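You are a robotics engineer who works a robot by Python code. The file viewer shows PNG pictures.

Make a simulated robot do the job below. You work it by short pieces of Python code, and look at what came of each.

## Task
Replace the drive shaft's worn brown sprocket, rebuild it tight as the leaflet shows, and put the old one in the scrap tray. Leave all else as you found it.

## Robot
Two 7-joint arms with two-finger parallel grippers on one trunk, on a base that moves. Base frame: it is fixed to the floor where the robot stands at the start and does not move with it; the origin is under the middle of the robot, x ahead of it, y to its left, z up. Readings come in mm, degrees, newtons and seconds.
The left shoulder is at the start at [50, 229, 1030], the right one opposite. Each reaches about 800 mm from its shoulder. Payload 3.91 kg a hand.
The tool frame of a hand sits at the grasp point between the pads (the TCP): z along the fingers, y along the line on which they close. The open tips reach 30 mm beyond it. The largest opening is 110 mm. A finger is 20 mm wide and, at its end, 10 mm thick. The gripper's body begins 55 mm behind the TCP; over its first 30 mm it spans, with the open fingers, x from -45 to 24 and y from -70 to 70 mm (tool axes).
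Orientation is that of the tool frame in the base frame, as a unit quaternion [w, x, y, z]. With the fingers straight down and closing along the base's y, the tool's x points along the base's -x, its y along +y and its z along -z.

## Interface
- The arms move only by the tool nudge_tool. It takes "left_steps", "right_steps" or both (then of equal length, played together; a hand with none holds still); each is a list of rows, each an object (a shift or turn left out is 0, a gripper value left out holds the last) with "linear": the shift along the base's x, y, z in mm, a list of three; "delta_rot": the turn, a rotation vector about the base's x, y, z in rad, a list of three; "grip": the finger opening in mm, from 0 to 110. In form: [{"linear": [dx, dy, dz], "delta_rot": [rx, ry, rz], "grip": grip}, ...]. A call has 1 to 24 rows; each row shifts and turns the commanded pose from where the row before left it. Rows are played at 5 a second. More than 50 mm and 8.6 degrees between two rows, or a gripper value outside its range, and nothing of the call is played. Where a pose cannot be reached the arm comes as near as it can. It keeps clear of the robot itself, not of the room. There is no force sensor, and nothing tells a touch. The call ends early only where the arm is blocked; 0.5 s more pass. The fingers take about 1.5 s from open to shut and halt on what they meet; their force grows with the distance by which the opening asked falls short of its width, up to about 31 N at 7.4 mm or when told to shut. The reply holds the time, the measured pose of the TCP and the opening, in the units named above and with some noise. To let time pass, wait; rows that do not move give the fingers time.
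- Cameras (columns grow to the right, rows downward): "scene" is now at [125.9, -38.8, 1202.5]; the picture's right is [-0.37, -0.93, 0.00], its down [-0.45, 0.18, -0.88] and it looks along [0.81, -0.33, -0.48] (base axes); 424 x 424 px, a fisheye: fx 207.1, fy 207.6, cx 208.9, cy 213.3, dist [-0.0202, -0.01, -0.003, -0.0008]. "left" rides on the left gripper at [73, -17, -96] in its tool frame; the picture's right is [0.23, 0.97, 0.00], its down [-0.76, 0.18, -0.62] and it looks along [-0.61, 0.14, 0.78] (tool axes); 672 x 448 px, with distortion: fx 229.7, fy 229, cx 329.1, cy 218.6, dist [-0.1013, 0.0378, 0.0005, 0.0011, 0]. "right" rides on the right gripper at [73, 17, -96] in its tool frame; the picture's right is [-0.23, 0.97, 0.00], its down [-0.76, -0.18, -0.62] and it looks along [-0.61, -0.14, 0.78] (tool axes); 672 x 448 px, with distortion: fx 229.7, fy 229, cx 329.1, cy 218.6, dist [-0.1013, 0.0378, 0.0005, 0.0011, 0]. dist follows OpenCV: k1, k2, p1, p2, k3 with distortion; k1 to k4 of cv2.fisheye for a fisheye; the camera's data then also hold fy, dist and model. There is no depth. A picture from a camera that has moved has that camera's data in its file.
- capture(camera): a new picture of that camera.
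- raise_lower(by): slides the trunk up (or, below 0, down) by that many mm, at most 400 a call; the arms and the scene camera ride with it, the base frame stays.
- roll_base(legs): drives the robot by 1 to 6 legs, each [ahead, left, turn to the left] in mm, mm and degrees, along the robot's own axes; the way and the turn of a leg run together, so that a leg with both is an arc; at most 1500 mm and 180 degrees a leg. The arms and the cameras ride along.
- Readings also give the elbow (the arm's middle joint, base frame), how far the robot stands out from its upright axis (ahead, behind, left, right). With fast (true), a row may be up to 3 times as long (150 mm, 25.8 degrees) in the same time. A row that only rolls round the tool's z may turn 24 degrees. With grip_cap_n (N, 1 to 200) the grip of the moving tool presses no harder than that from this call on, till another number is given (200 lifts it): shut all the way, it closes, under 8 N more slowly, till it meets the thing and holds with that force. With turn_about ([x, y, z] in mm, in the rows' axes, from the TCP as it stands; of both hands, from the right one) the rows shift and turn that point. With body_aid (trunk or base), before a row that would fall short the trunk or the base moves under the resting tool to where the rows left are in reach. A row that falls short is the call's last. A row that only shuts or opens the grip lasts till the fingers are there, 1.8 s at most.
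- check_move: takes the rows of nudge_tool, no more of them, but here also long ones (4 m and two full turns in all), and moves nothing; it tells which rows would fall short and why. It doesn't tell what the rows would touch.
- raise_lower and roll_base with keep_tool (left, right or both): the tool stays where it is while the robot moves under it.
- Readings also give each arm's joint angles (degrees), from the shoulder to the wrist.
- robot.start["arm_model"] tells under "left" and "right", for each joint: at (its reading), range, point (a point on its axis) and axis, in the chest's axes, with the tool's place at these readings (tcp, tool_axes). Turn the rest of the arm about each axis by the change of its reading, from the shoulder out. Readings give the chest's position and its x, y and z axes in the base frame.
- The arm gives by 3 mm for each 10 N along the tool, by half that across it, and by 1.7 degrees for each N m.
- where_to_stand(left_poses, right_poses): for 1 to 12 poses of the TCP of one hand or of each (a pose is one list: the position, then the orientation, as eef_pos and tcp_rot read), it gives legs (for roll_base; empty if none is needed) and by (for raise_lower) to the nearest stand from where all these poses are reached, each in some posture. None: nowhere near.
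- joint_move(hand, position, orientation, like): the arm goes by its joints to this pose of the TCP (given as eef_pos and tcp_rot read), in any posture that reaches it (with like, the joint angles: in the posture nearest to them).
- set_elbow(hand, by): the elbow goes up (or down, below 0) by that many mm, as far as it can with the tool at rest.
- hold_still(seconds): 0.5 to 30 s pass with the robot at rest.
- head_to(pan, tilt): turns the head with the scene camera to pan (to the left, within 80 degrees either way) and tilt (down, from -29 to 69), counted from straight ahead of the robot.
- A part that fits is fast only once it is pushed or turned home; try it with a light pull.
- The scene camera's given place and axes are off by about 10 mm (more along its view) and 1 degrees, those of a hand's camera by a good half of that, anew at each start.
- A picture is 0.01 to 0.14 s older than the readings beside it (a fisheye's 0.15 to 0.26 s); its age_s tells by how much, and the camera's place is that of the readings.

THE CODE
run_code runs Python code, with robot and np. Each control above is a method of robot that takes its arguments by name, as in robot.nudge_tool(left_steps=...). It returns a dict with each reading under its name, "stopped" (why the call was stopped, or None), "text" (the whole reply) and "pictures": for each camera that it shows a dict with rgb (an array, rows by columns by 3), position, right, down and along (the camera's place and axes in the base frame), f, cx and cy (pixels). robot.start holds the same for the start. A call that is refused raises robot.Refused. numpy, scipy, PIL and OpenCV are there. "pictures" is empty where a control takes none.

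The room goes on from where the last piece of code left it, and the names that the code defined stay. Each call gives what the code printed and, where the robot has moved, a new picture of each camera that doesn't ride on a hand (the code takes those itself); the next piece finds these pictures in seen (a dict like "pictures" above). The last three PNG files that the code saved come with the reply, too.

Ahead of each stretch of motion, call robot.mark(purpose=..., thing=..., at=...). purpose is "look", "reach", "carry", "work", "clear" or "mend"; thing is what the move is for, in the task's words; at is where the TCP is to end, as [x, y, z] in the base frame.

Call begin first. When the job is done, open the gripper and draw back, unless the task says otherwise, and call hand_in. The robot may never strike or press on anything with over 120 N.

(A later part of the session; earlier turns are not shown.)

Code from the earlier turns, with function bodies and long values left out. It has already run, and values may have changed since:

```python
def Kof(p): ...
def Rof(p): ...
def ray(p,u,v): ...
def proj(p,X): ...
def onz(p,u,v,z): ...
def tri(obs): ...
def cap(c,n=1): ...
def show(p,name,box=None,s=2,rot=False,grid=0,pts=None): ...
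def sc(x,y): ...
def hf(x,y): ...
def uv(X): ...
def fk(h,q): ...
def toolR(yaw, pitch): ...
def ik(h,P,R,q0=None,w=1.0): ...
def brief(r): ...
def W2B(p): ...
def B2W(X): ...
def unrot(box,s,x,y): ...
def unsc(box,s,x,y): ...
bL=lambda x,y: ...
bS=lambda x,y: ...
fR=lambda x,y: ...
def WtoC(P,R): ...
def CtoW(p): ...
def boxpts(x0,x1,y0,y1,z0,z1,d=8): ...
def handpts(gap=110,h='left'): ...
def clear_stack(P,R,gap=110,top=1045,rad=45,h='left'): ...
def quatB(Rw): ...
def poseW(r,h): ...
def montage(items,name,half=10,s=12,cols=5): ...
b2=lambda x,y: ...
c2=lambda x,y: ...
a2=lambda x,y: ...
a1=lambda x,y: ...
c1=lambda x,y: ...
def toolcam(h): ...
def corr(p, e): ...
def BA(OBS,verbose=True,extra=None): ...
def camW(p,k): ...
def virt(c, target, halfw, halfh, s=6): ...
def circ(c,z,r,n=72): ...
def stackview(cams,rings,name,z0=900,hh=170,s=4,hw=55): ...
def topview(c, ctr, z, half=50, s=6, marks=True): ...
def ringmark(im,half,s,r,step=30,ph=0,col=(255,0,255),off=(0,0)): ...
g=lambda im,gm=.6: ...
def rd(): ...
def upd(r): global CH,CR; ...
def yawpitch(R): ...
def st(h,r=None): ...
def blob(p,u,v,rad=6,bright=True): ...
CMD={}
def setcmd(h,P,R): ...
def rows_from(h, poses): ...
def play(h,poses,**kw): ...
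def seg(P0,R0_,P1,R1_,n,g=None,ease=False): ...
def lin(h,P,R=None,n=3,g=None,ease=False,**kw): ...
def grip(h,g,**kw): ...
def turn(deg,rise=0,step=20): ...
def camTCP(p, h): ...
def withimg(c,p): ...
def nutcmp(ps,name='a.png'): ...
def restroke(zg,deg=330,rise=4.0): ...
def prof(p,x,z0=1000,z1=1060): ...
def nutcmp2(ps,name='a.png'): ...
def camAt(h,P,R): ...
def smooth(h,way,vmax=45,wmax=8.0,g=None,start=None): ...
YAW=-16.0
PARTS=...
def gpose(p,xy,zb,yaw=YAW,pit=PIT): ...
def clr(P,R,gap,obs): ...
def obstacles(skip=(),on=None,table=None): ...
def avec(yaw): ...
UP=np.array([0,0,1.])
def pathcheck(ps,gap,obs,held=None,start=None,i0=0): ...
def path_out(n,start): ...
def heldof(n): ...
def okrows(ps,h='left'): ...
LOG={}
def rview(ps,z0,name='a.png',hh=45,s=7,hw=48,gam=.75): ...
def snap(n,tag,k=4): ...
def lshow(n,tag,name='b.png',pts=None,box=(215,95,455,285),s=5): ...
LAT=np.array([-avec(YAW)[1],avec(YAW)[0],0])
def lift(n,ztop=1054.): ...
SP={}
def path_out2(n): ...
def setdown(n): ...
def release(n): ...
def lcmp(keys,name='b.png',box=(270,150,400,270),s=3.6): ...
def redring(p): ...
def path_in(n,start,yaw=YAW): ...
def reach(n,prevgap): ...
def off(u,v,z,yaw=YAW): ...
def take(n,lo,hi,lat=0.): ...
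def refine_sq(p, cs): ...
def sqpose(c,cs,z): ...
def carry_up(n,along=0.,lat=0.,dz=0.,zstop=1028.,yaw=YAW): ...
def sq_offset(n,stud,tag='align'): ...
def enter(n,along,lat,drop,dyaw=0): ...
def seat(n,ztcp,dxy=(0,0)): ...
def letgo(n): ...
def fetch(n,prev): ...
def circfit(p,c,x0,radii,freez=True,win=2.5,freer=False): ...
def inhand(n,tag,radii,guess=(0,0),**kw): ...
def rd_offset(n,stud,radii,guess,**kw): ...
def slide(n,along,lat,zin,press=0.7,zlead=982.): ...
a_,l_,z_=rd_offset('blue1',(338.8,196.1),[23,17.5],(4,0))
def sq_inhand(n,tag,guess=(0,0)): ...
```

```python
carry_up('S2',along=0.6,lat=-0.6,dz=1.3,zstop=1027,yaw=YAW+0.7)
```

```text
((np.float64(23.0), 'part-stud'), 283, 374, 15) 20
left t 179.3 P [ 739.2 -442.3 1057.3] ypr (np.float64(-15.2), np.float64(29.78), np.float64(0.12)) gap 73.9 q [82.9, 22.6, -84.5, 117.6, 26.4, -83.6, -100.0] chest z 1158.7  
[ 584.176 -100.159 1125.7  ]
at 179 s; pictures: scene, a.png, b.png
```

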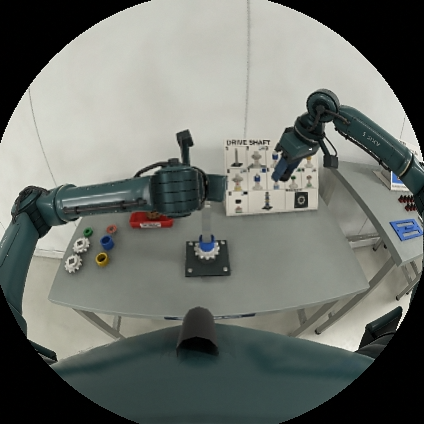

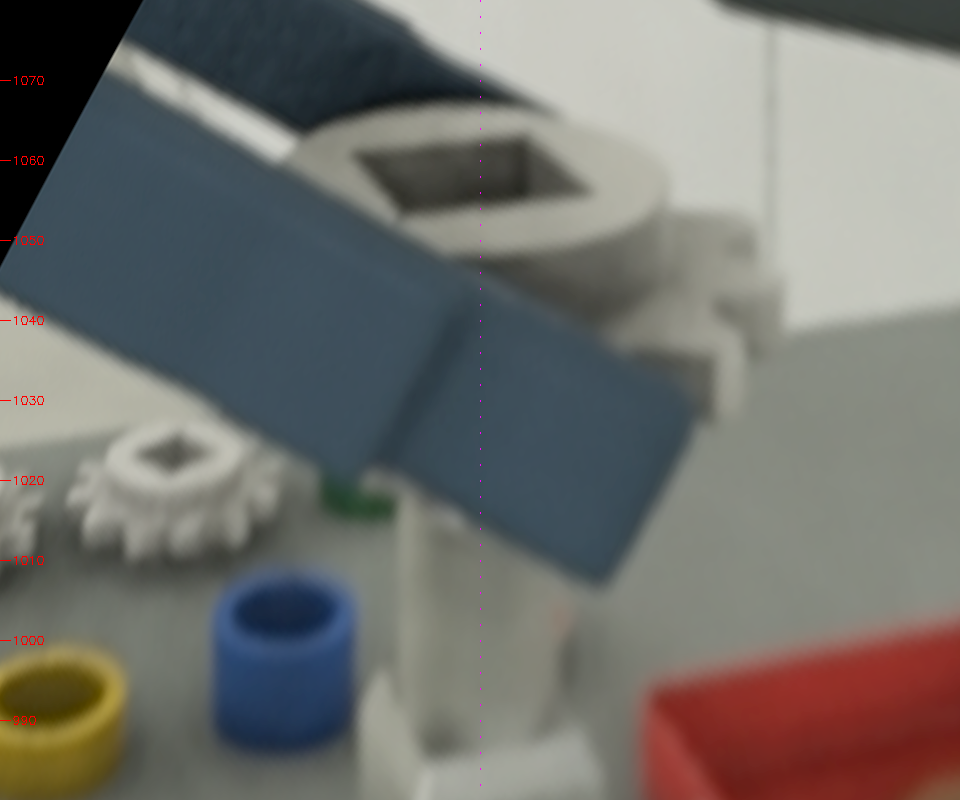

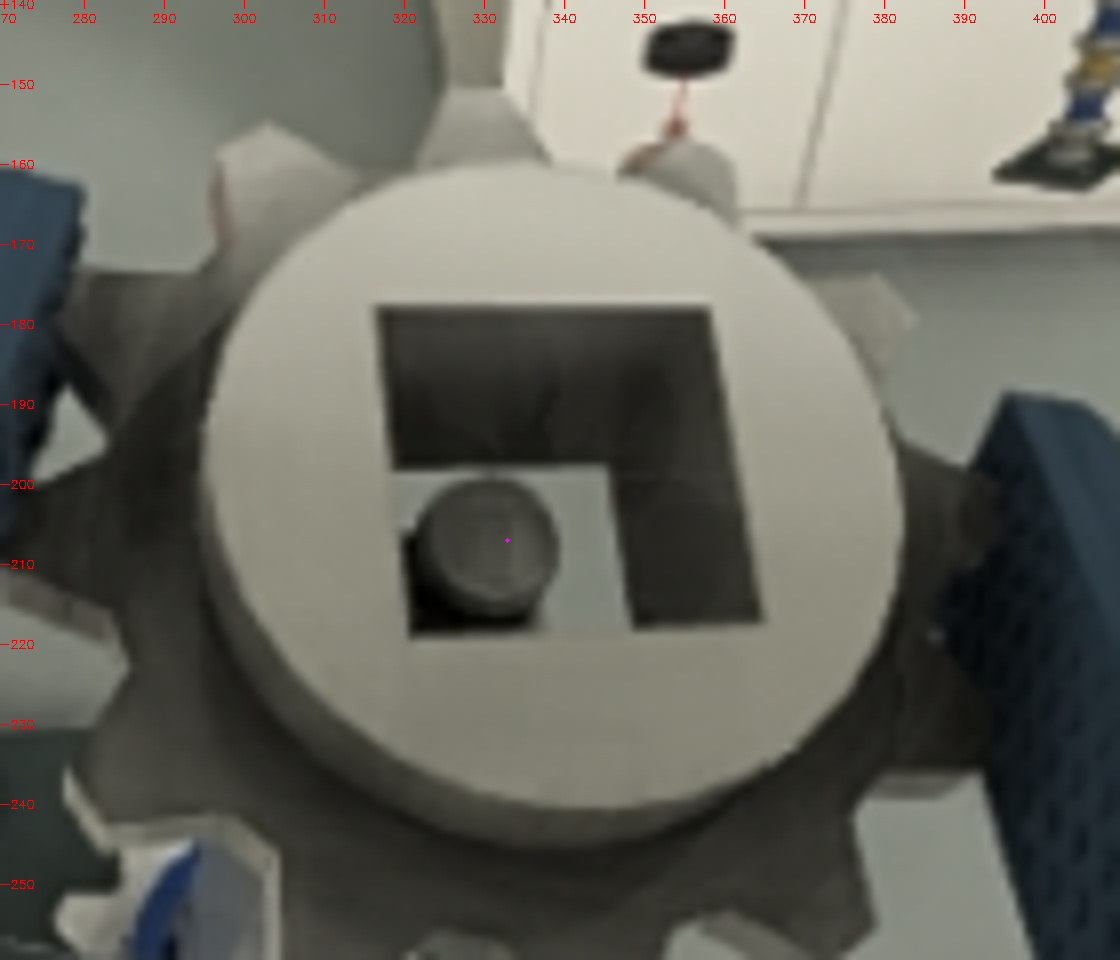

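```python
a_,l_,z_=rd_offset('S2',(330.7,207.0),[25.3],(0,-.8))
if abs(l_)<3: slide('S2',0.9,l_-0.3,z_)
```

```text
S2 align along 0.23 lat -0.87 dz -1.38 [25.3]
bottom z 1026.9 needed along -1.1 lat 2.97
left t 181.7 P [ 740.3 -440.6  884.9] ypr (np.float64(-15.26), np.float64(29.87), np.float64(0.23)) gap 73.9 q [66.3, 22.0, -98.9, 107.1, 1.7, -71.3, -89.2] chest z 1158.9  
cmd [ 742.5 -439.9  885.5]
at 182 s; pictures: scene, a.png, b.png
```

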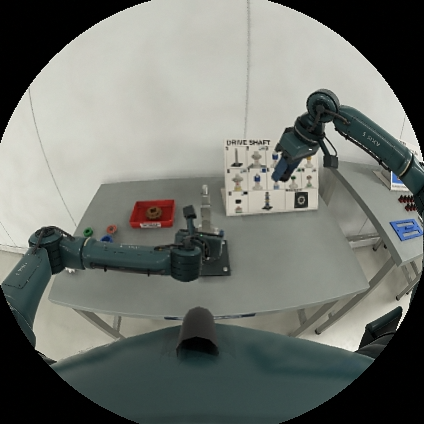

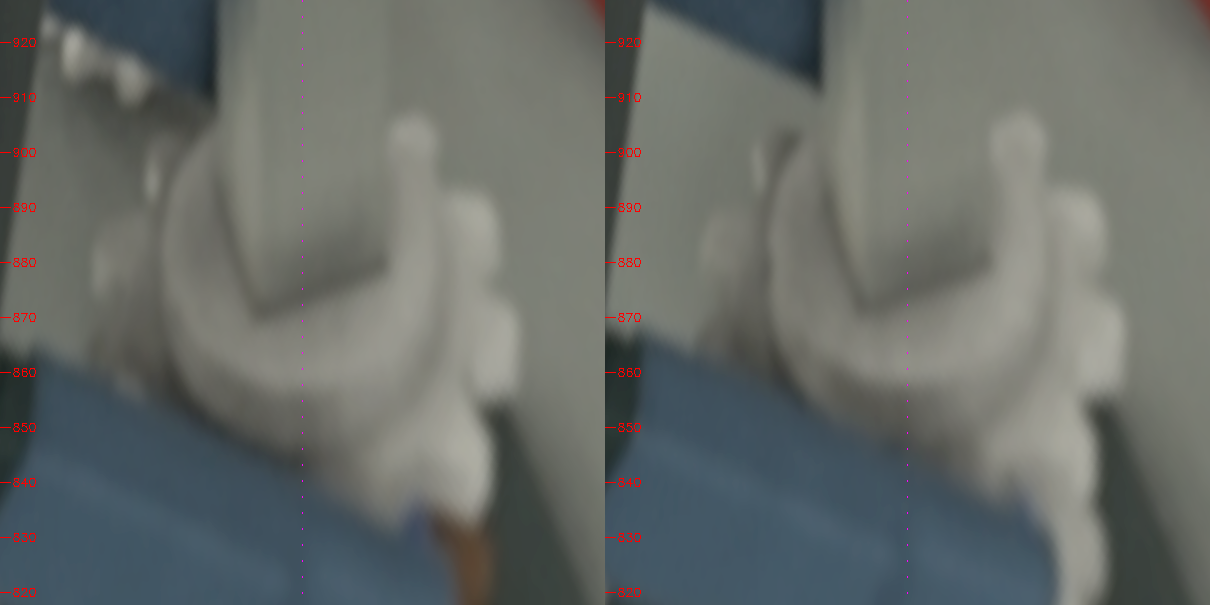

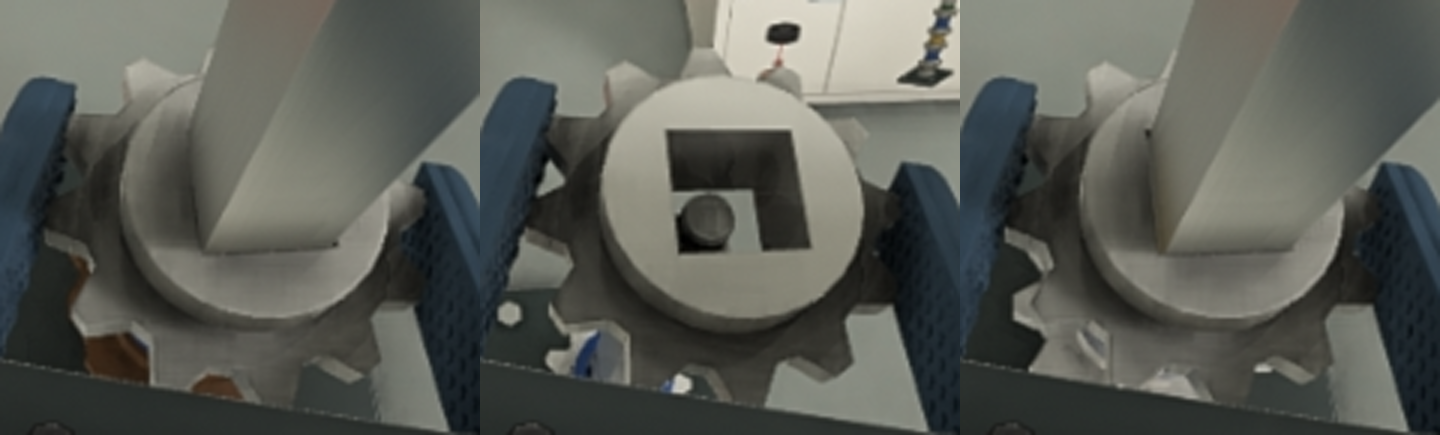

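```python
letgo('S2');fetch('yellow','S2')
a_,l_,z_=inhand('yellow','grip2',[23,17.5],(1,-.5))
```

```text
((np.float64(10.0), 'yellow'), 301, 410, 14) ((np.float64(7.9), 'S2'), 301, 410, 14)
left t 185.7 P [729.4 -73.4 784.6] ypr (np.float64(-0.04), np.float64(29.77), np.float64(0.03)) gap 66.3 q [55.7, 67.8, -104.5, 102.7, -28.7, -39.7, -61.4] chest z 1159.6  
left t 187.0 P [729.3 -73.5 784.8] ypr (np.float64(-0.04), np.float64(29.77), np.float64(0.03)) gap 42.5 q [55.7, 67.8, -104.5, 102.7, -28.6, -39.7, -61.5] chest z 1159.5  
yellow grip2 along 1.89 lat -0.51 dz 0.19 [23.001 17.499]
at 187 s; pictures: scene, c.png, b.png
```

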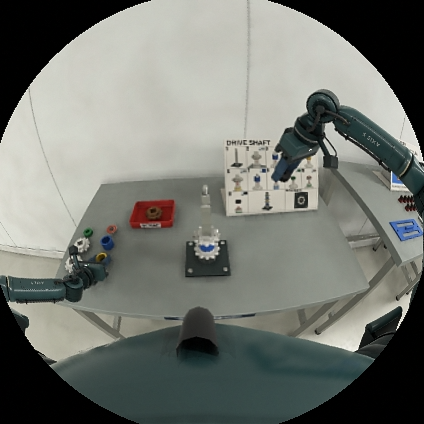

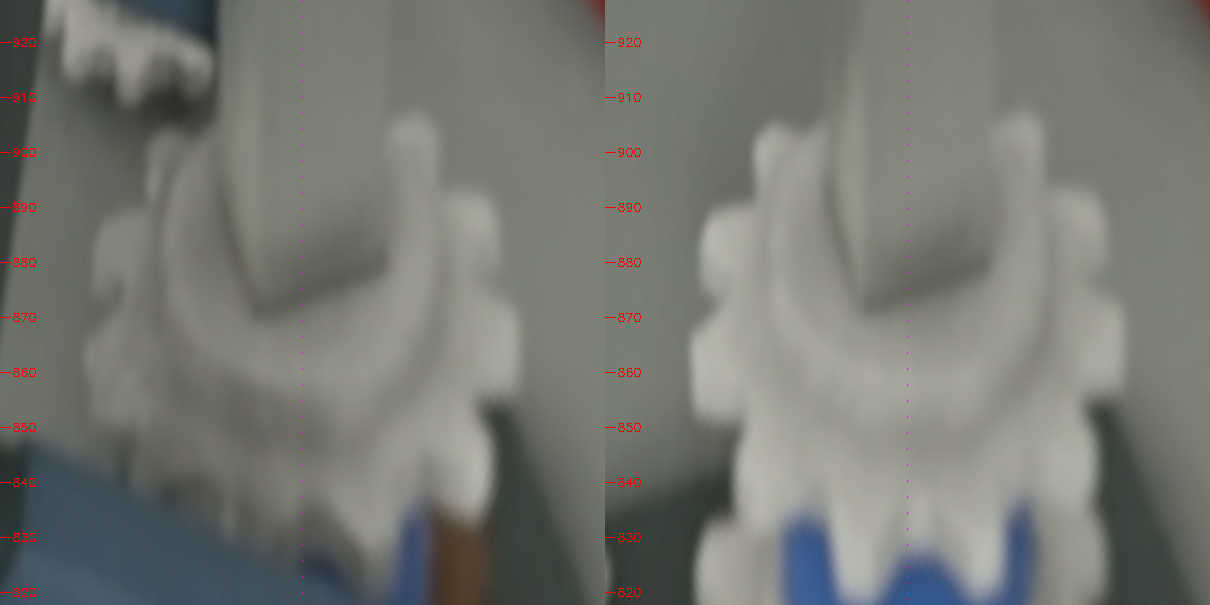

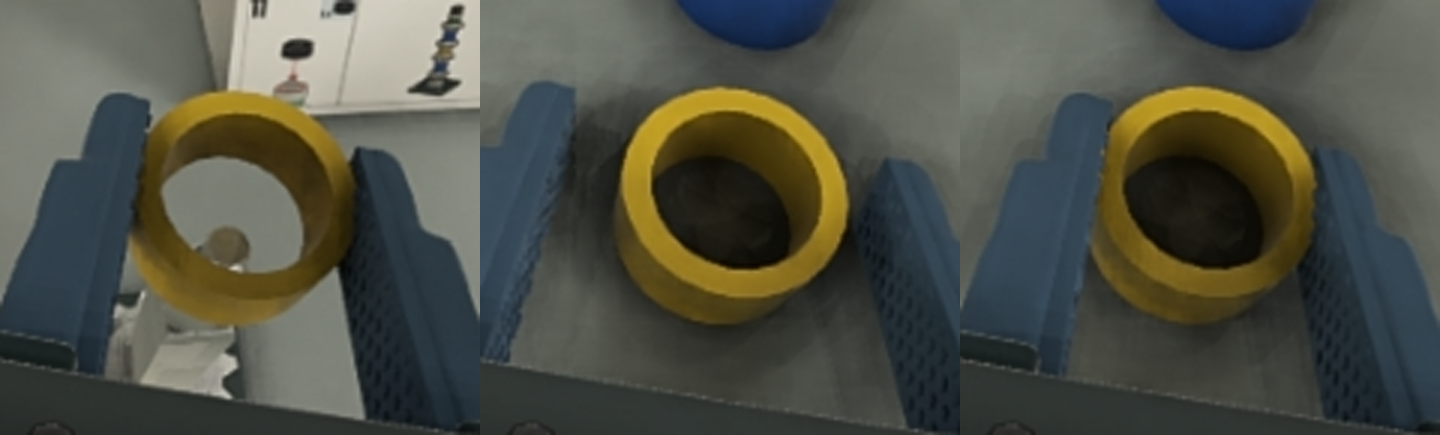

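```python
carry_up('yellow',along=-1.3,lat=0.3,dz=0,zstop=1022)
```

```text
((np.float64(23.0), 'stud'), 294, 396, 12) 17
left t 190.8 P [ 736.1 -438.8 1050.3] ypr (np.float64(-16.19), np.float64(29.87), np.float64(0.22)) gap 41.5 q [92.5, 23.7, -95.0, 118.5, 29.7, -77.8, -91.5] chest z 1158.0  
[ 583.934  -95.046 1169.5  ]
at 191 s; pictures: scene, a.png, b.png
```

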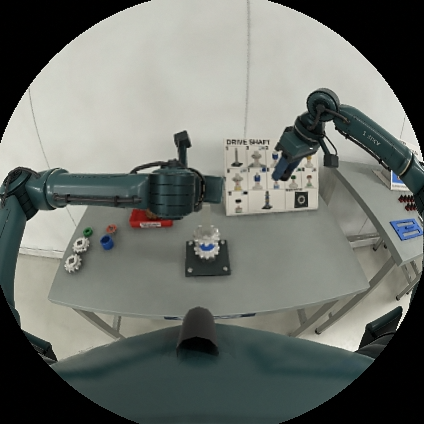

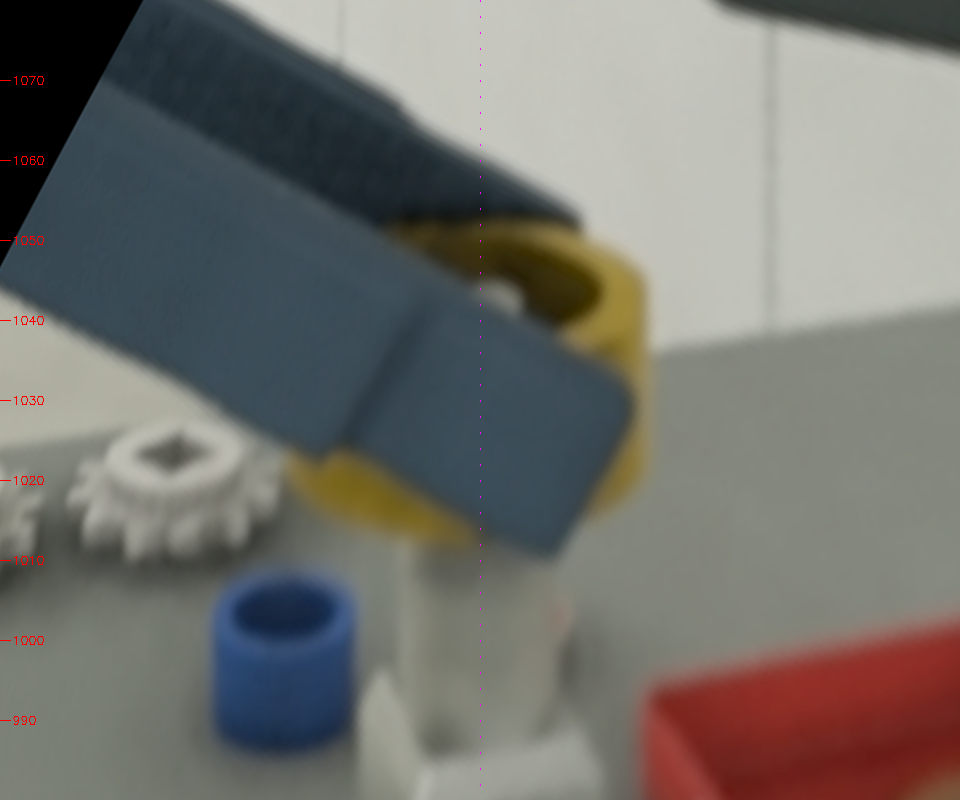

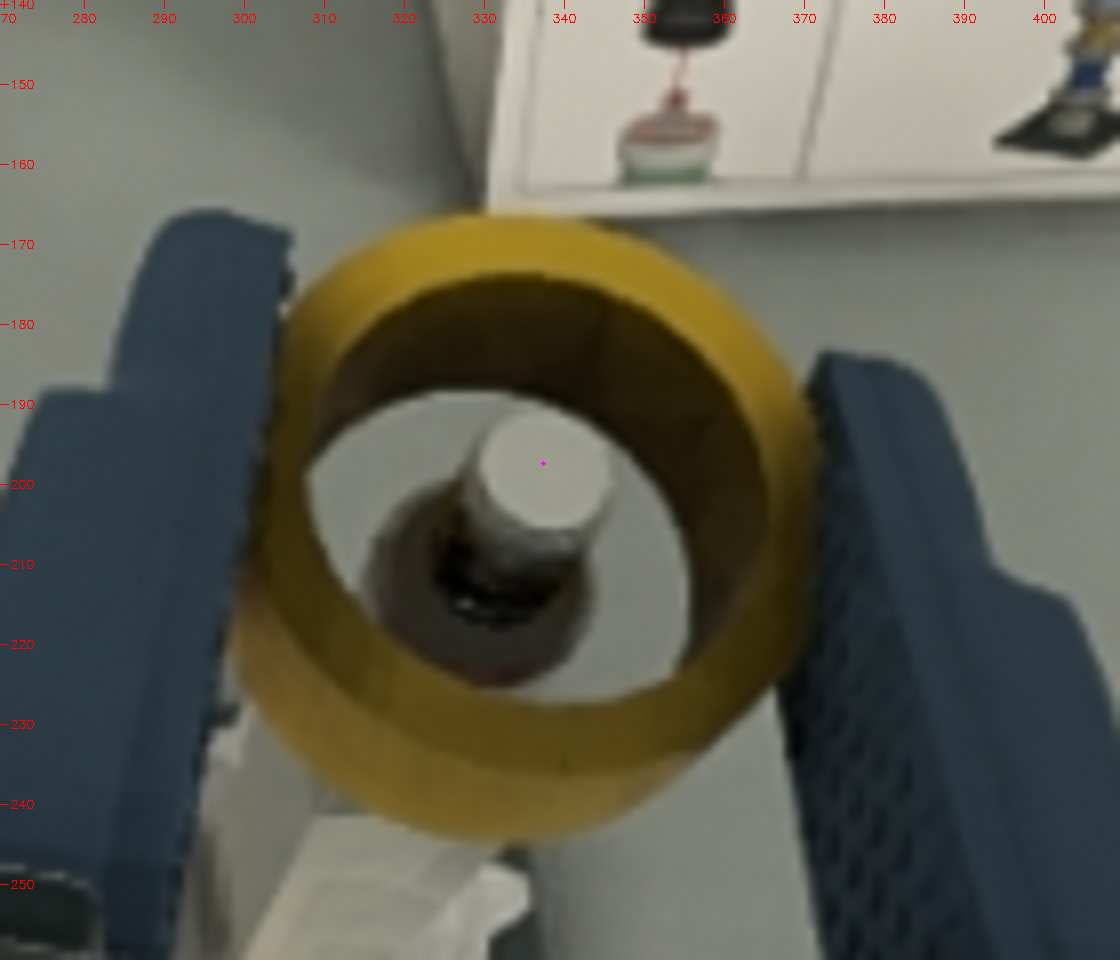

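```python
a_,l_,z_=rd_offset('yellow',(337.6,197.9),[23,17.5],(1.5,-.5))
if abs(l_)<2: slide('yellow',1.2,l_,z_)
```

```text
yellow align along -0.1 lat -0.44 dz 0.36 [23.  17.5]
bottom z 1022.4 needed along 1.13 lat -0.01
left t 193.0 P [ 737.5 -438.1  912.8] ypr (np.float64(-16.23), np.float64(29.62), np.float64(0.05)) gap 41.5 q [78.1, 21.5, -106.8, 111.1, 8.3, -71.9, -82.3] chest z 1158.2  
cmd [ 738.5 -440.4  911.8]
at 193 s; pictures: scene, a.png, b.png
```

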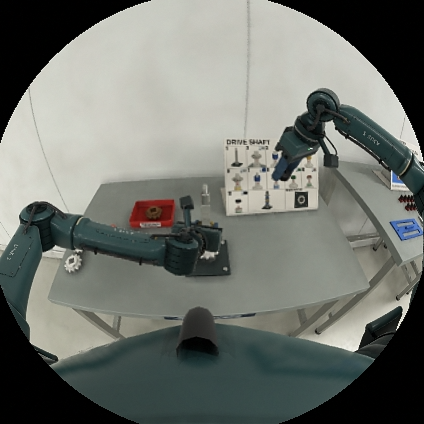

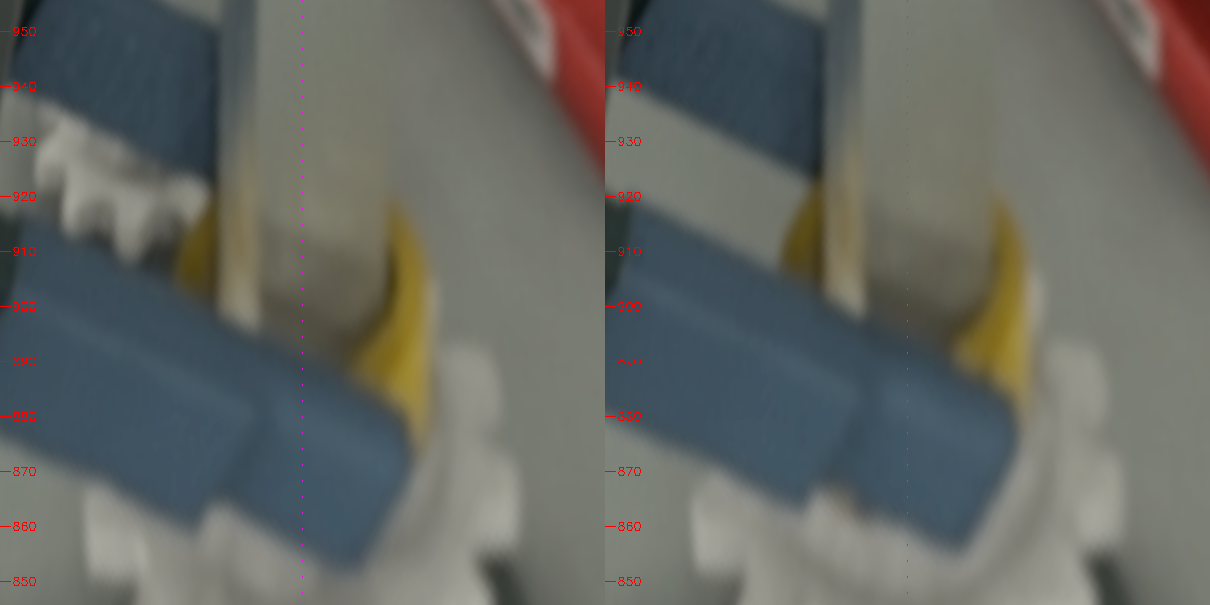

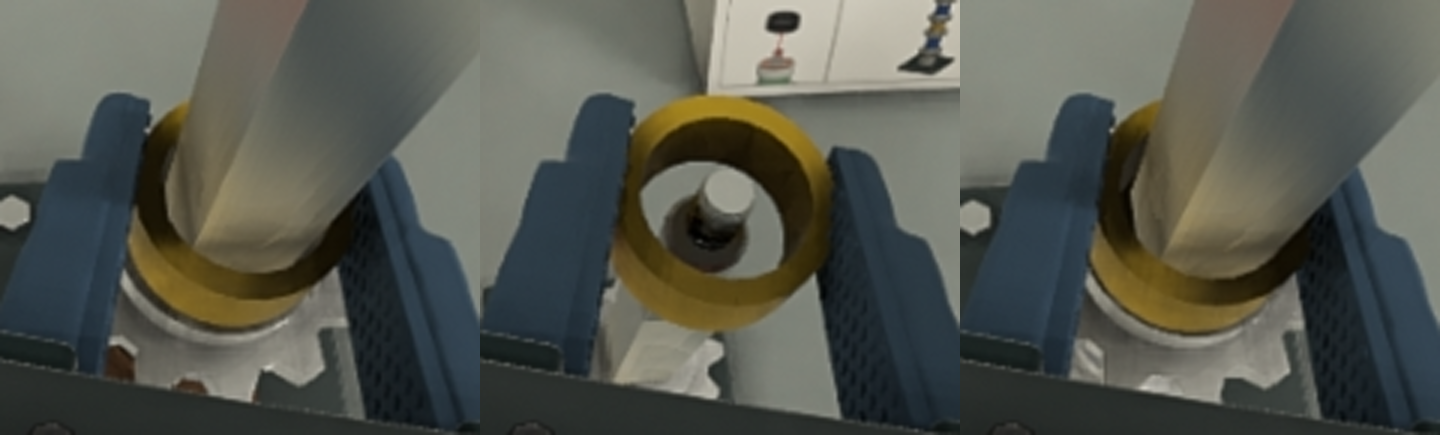

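```python
letgo('yellow');fetch('S3','yellow')
sq_inhand('S3','top');sq_inhand('S3','grip2')
```

```text
((np.float64(9.0), 'S3'), 285, 431, 17) ((np.float64(9.1), 'yellow'), 285, 431, 17)
left t 197.7 P [702.9  47.6 783.9] ypr (np.float64(12.1), np.float64(29.99), np.float64(0.07)) gap 95.6 q [66.9, 75.5, -120.4, 97.3, -33.3, -38.8, -44.9] chest z 1161.5  
left t 198.7 P [703.1  47.3 783.8] ypr (np.float64(12.16), np.float64(29.97), np.float64(-0.03)) gap 74.2 q [66.9, 75.5, -120.3, 97.3, -33.2, -38.8, -45.0] chest z 1161.5  
S3 top along 1.63 lat -0.78 dz -0.31 [25.3]
  bore along 1.5 lat -0.68 yaw -1.75 side 25.51 [-1.6 -1.8 -0.3 -3.2]
S3 grip2 along 5.01 lat -0.77 dz -0.2 [25.3]
  bore along 5.13 lat -0.73 yaw -2.18 side 25.34 [-2.4 -2.3 -2.7 -1.3]
at 199 s; pictures: scene, c.png, b.png
```

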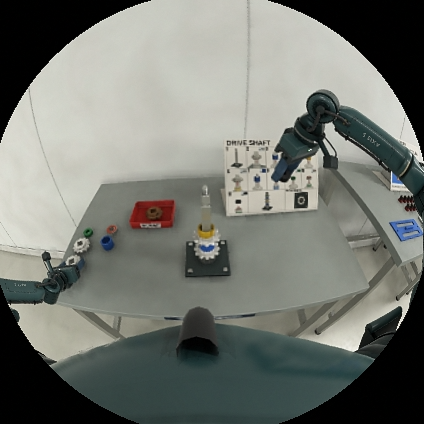

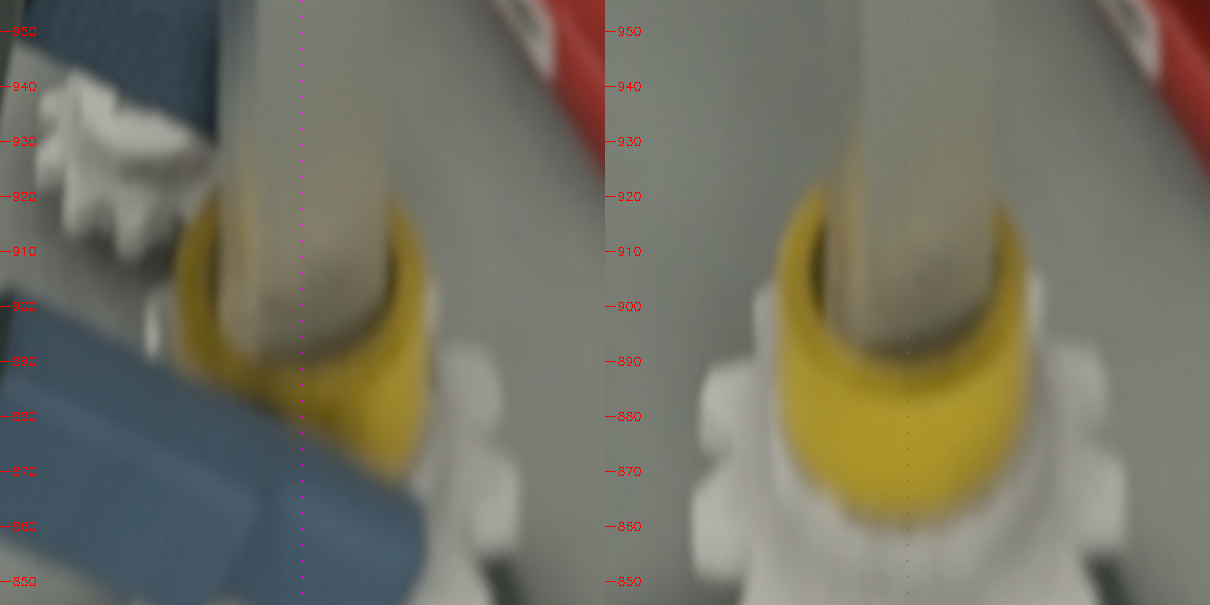

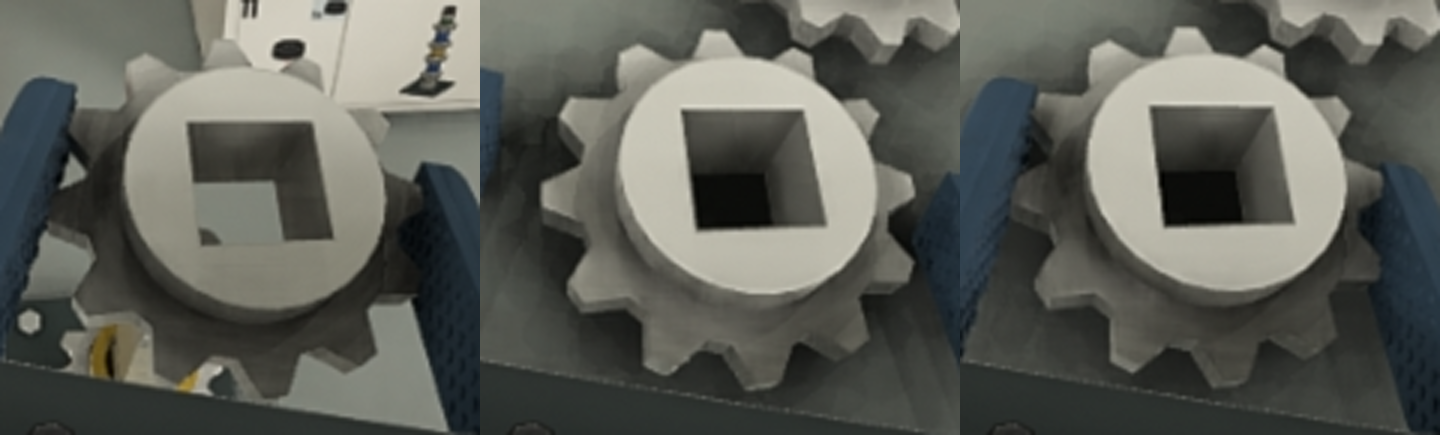

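```python
carry_up('S3',along=-4.2,lat=0.5,dz=0.2,zstop=1027,yaw=YAW+0.5)
```

```text
((np.float64(23.0), 'stud'), 281, 417, 14) 19
left t 202.9 P [ 735.2 -438.5 1053.9] ypr (np.float64(-15.76), np.float64(30.04), np.float64(-0.05)) gap 74.2 q [100.6, 22.5, -102.4, 119.0, 32.9, -75.1, -84.7] chest z 1159.1  
[ 581.832  -98.44  1209.   ]
at 203 s; pictures: scene, a.png, b.png
```

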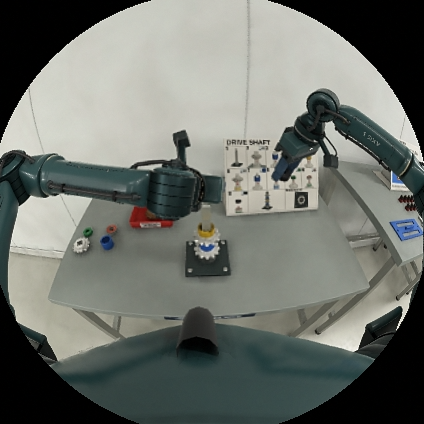

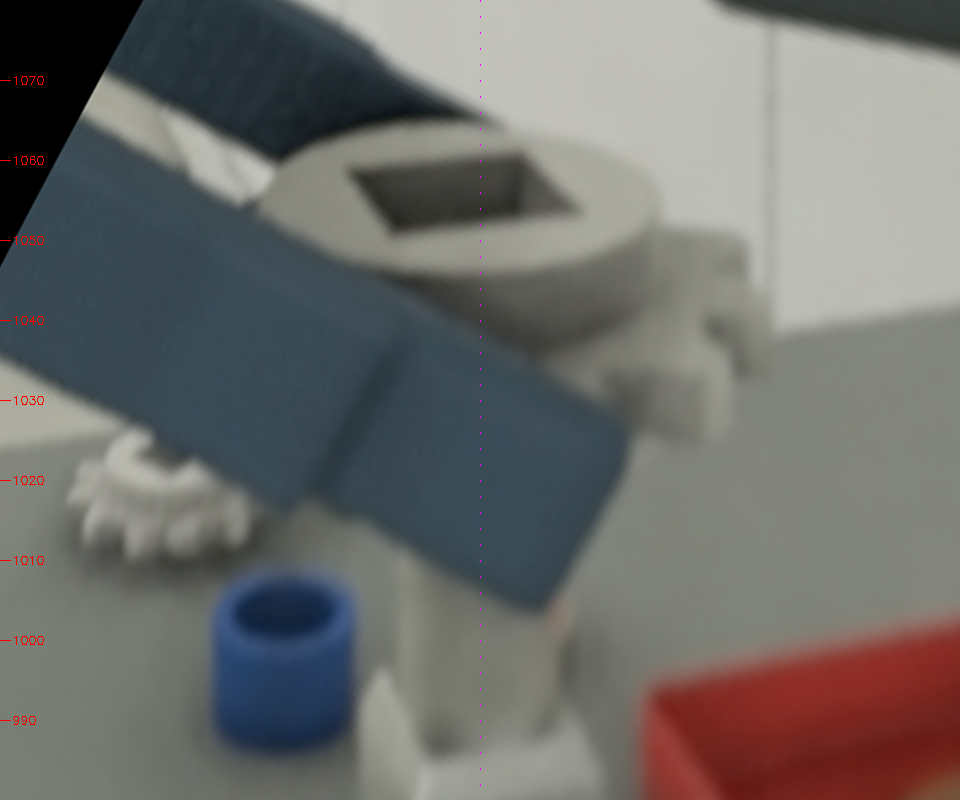

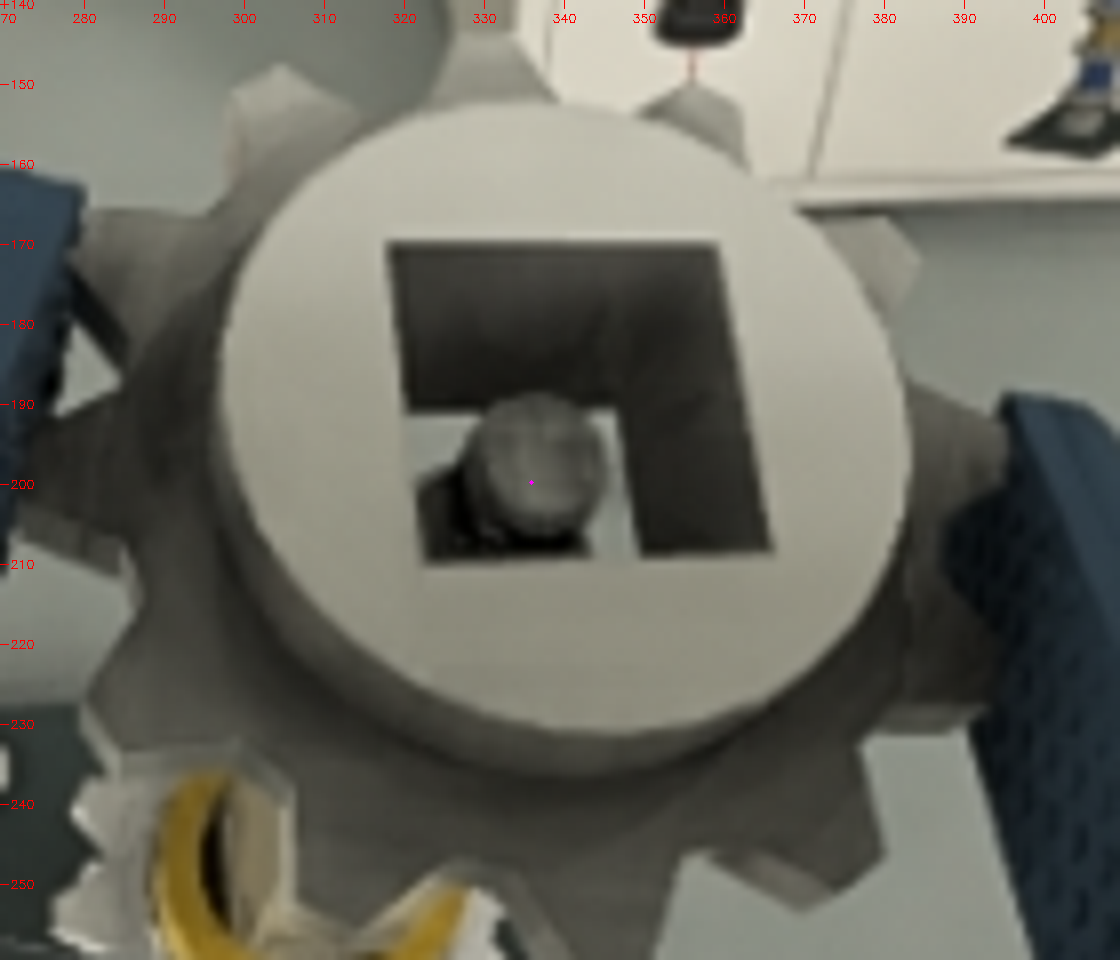

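```python
a_,l_,z_=rd_offset('S3',(336.7,196.8),[25.3],(5,-.8))
if abs(l_)<2: slide('S3',1.6,l_,z_)
```

```text
S3 align along 5.27 lat -0.82 dz -0.31 [25.3]
bottom z 1026.9 needed along 1.09 lat 0.23
left t 205.0 P [ 736.4 -439.7  931.6] ypr (np.float64(-15.6), np.float64(29.95), np.float64(-0.1)) gap 74.2 q [86.1, 19.2, -112.8, 112.4, 12.8, -72.3, -76.0] chest z 1165.2  
cmd [ 738.2 -440.   932.6]
at 205 s; pictures: scene, a.png, b.png
```

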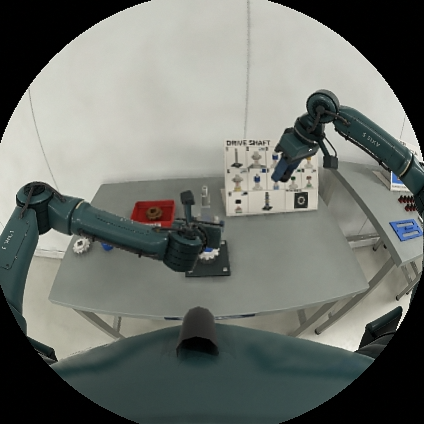

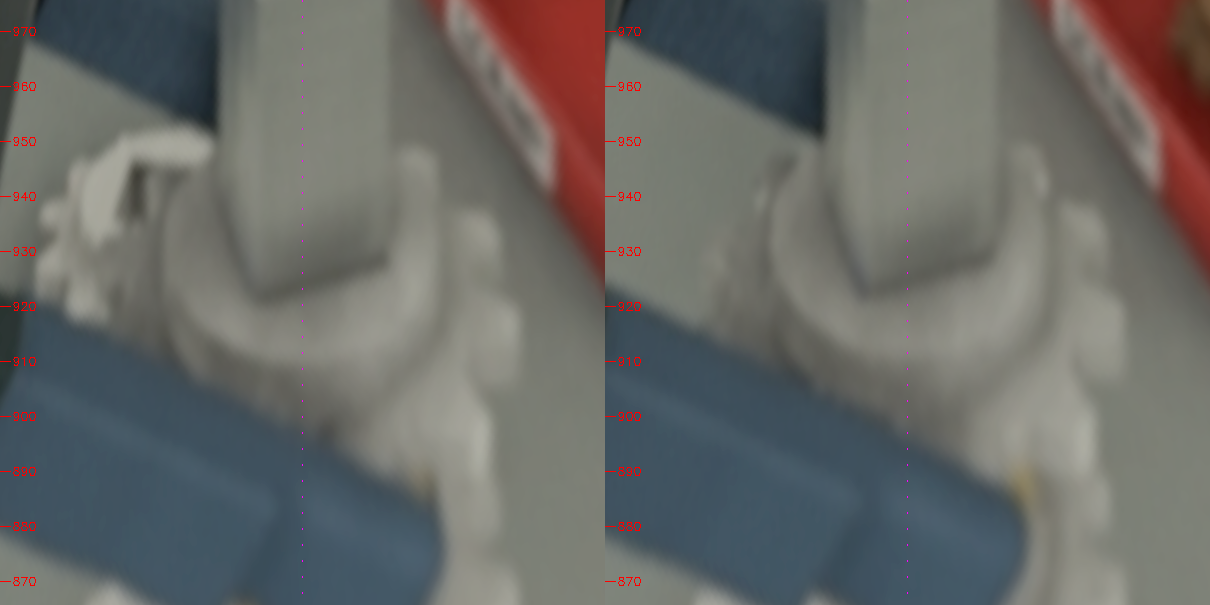

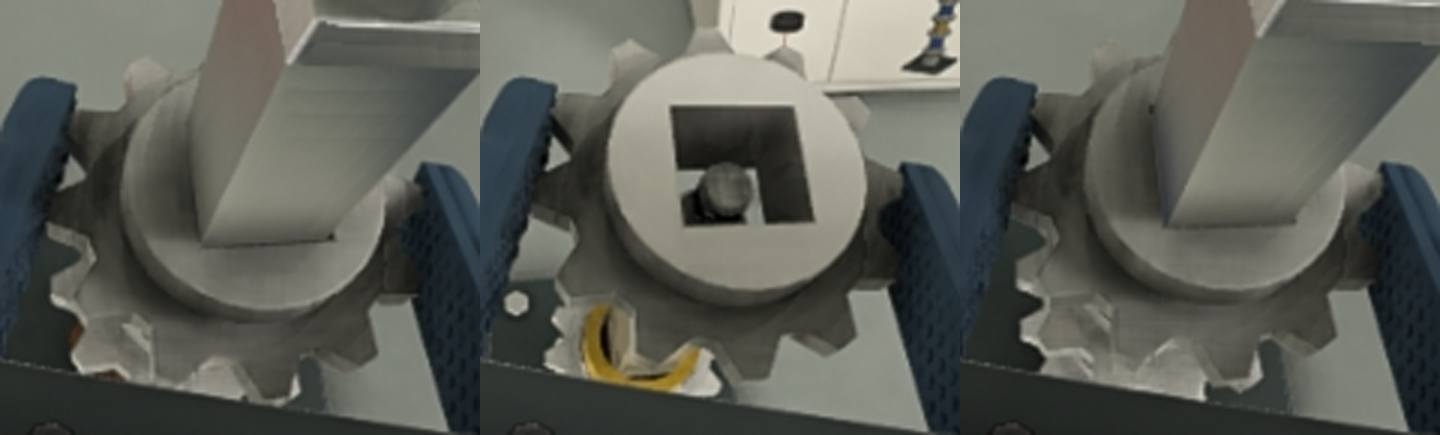

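```python
for k in ['blue2','S4','green','bearing']: SP[k]=(SP[k][0]+1.5*avec(PARTS[k]['ty']),SP[k][1])
letgo('S3');fetch('blue2','S3')
a_,l_,z_=inhand('blue2','grip2',[23,17.5],(0,-.5))
```

```text
((np.float64(10.0), 'blue2'), 279, 463, 15) ((np.float64(8.6), 'S3'), 279, 463, 15)
left t 209.1 P [808.3 -72.5 786.4] ypr (np.float64(2.06), np.float64(30.35), np.float64(0.26)) gap 65.9 q [71.7, 55.5, -119.3, 88.1, -20.4, -36.3, -55.1] chest z 1162.1  
left t 210.3 P [806.5 -72.4 786.6] ypr (np.float64(2.11), np.float64(30.09), np.float64(0.19)) gap 42.9 q [71.7, 55.6, -119.3, 88.4, -20.4, -36.5, -55.3] chest z 1162.1  
blue2 grip2 along -1.52 lat -0.62 dz 0.11 [23.  17.5]
at 210 s; pictures: scene, c.png, b.png
```

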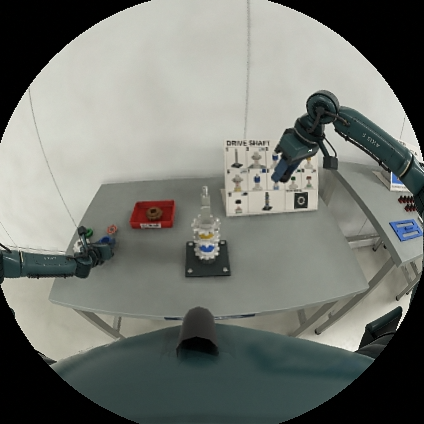

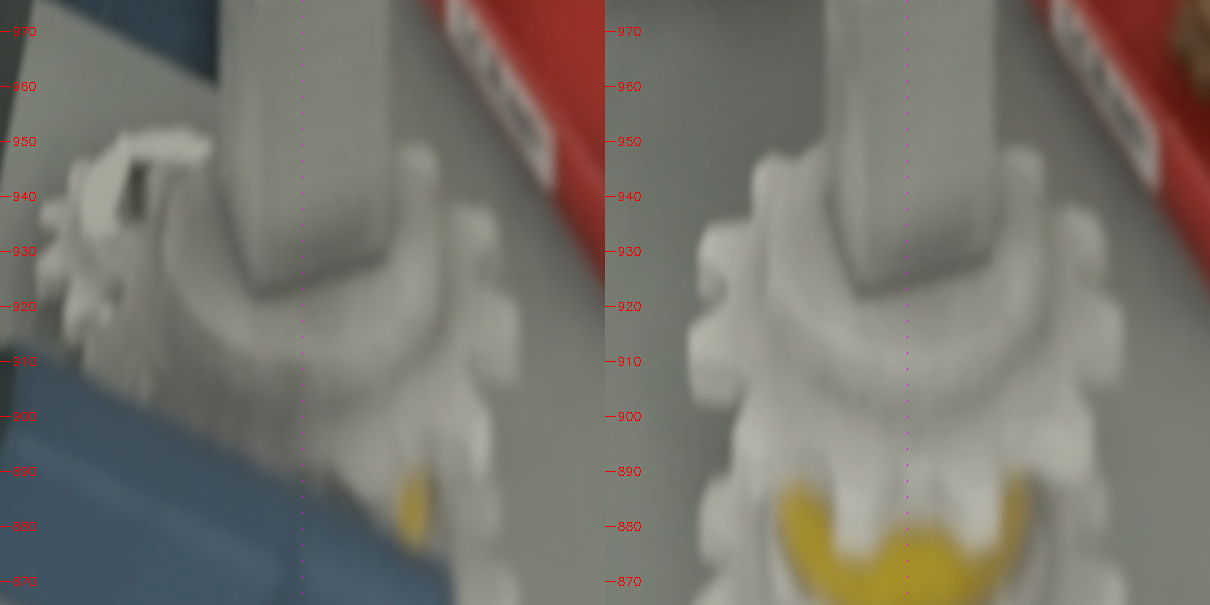

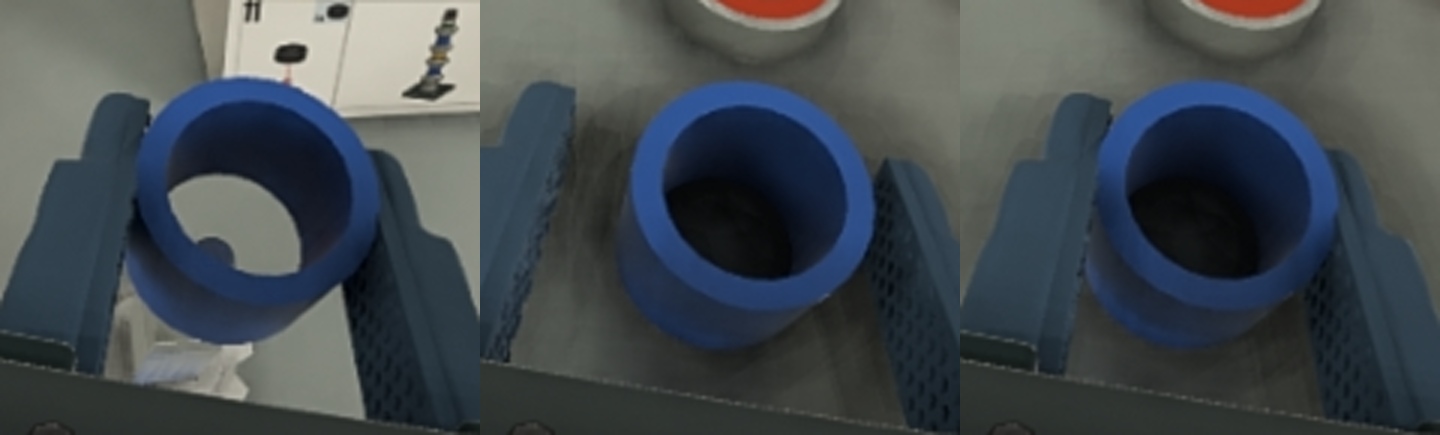

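```python
carry_up('blue2',along=2.4,lat=0.4,dz=0,zstop=1022)
```

```text
((np.float64(26.7), 'stud'), 333, 450, 12) 17
left t 214.1 P [ 741.4 -441.  1049.4] ypr (np.float64(-15.93), np.float64(29.93), np.float64(0.24)) gap 42.9 q [108.8, 19.4, -112.3, 117.4, 34.3, -68.4, -76.4] chest z 1164.4  
[ 579.232 -114.836 1254.2  ]
at 214 s; pictures: scene, a.png, b.png
```

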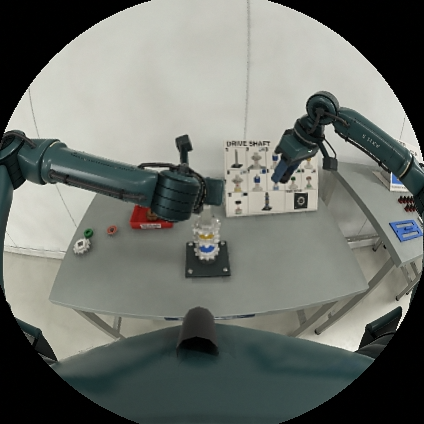

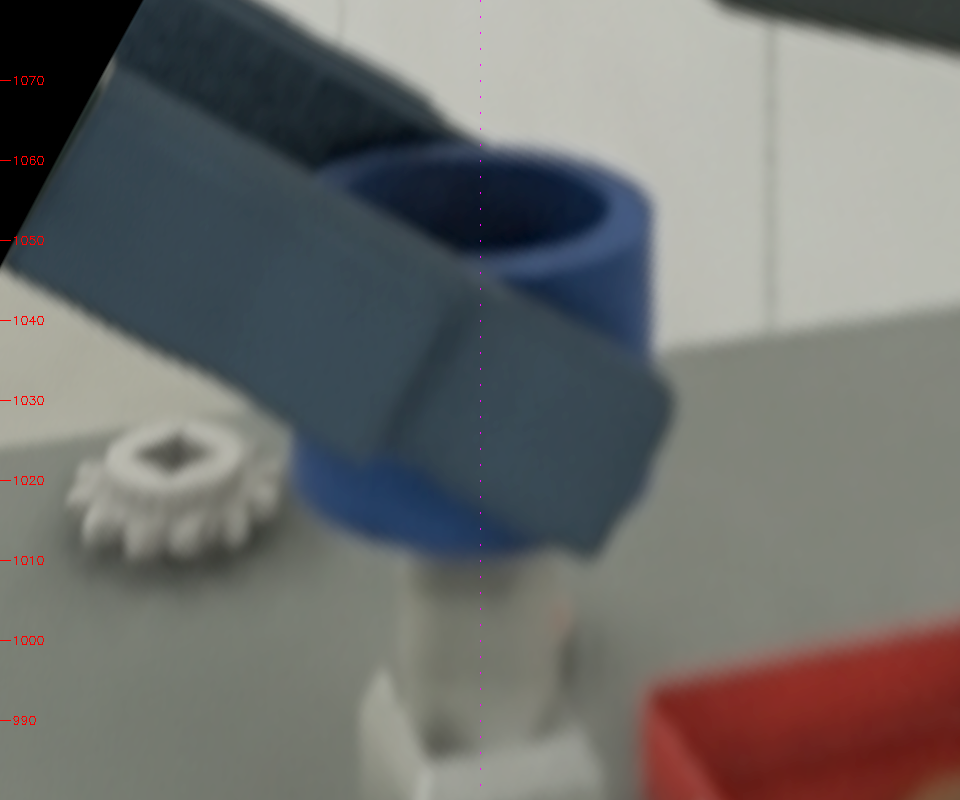

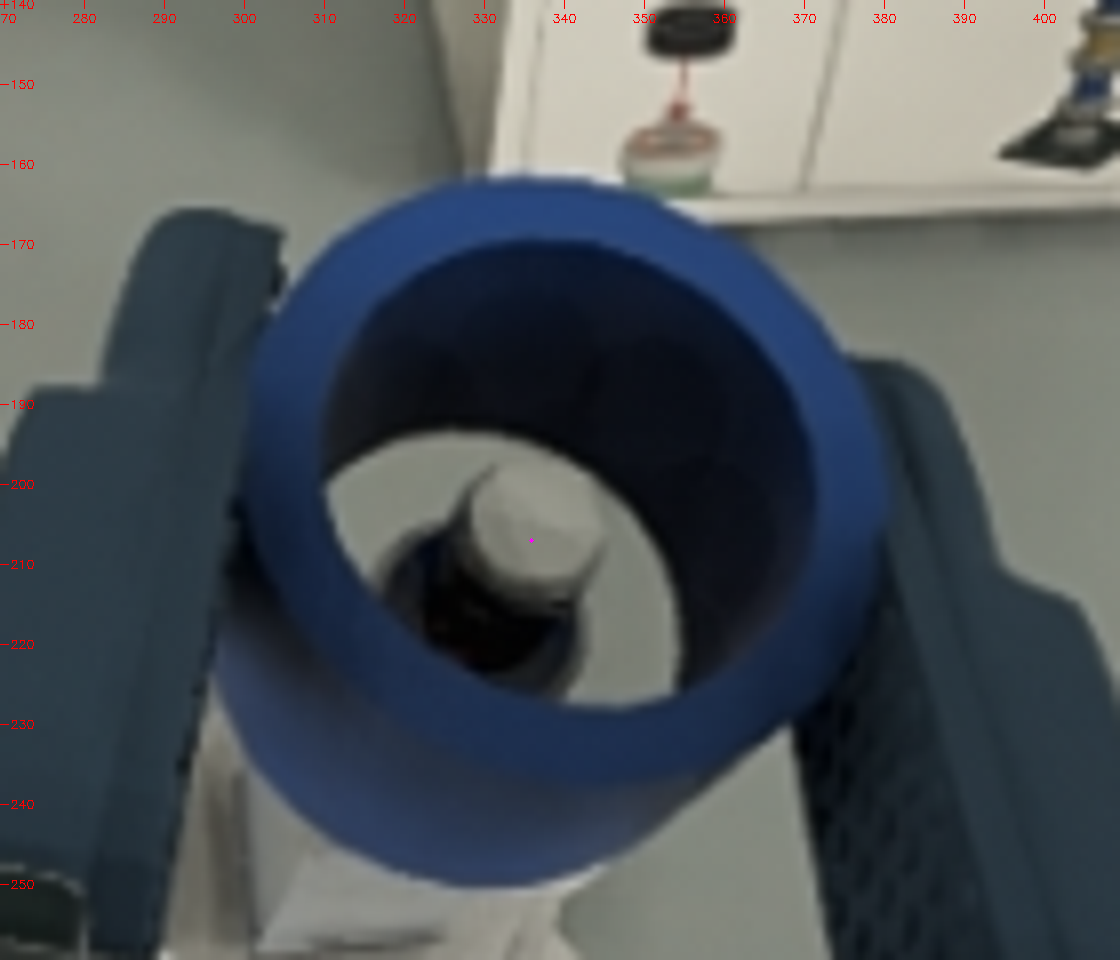

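```python
a_,l_,z_=rd_offset('blue2',(336.5,204.7),[23,17.5],(-1.5,-.6))
if abs(l_)<2: slide('blue2',0.8,l_,z_)
```

```text
blue2 align along -1.36 lat -0.63 dz -0.05 [23.  17.5]
bottom z 1022.0 needed along 0.54 lat 0.06
left t 216.1 P [ 743.3 -440.8  962. ] ypr (np.float64(-15.93), np.float64(29.93), np.float64(0.24)) gap 42.9 q [98.2, 16.3, -119.2, 113.4, 20.1, -68.5, -69.2] chest z 1164.7  
cmd [ 743.7 -441.7  962. ]
at 216 s; pictures: scene, a.png, b.png
```

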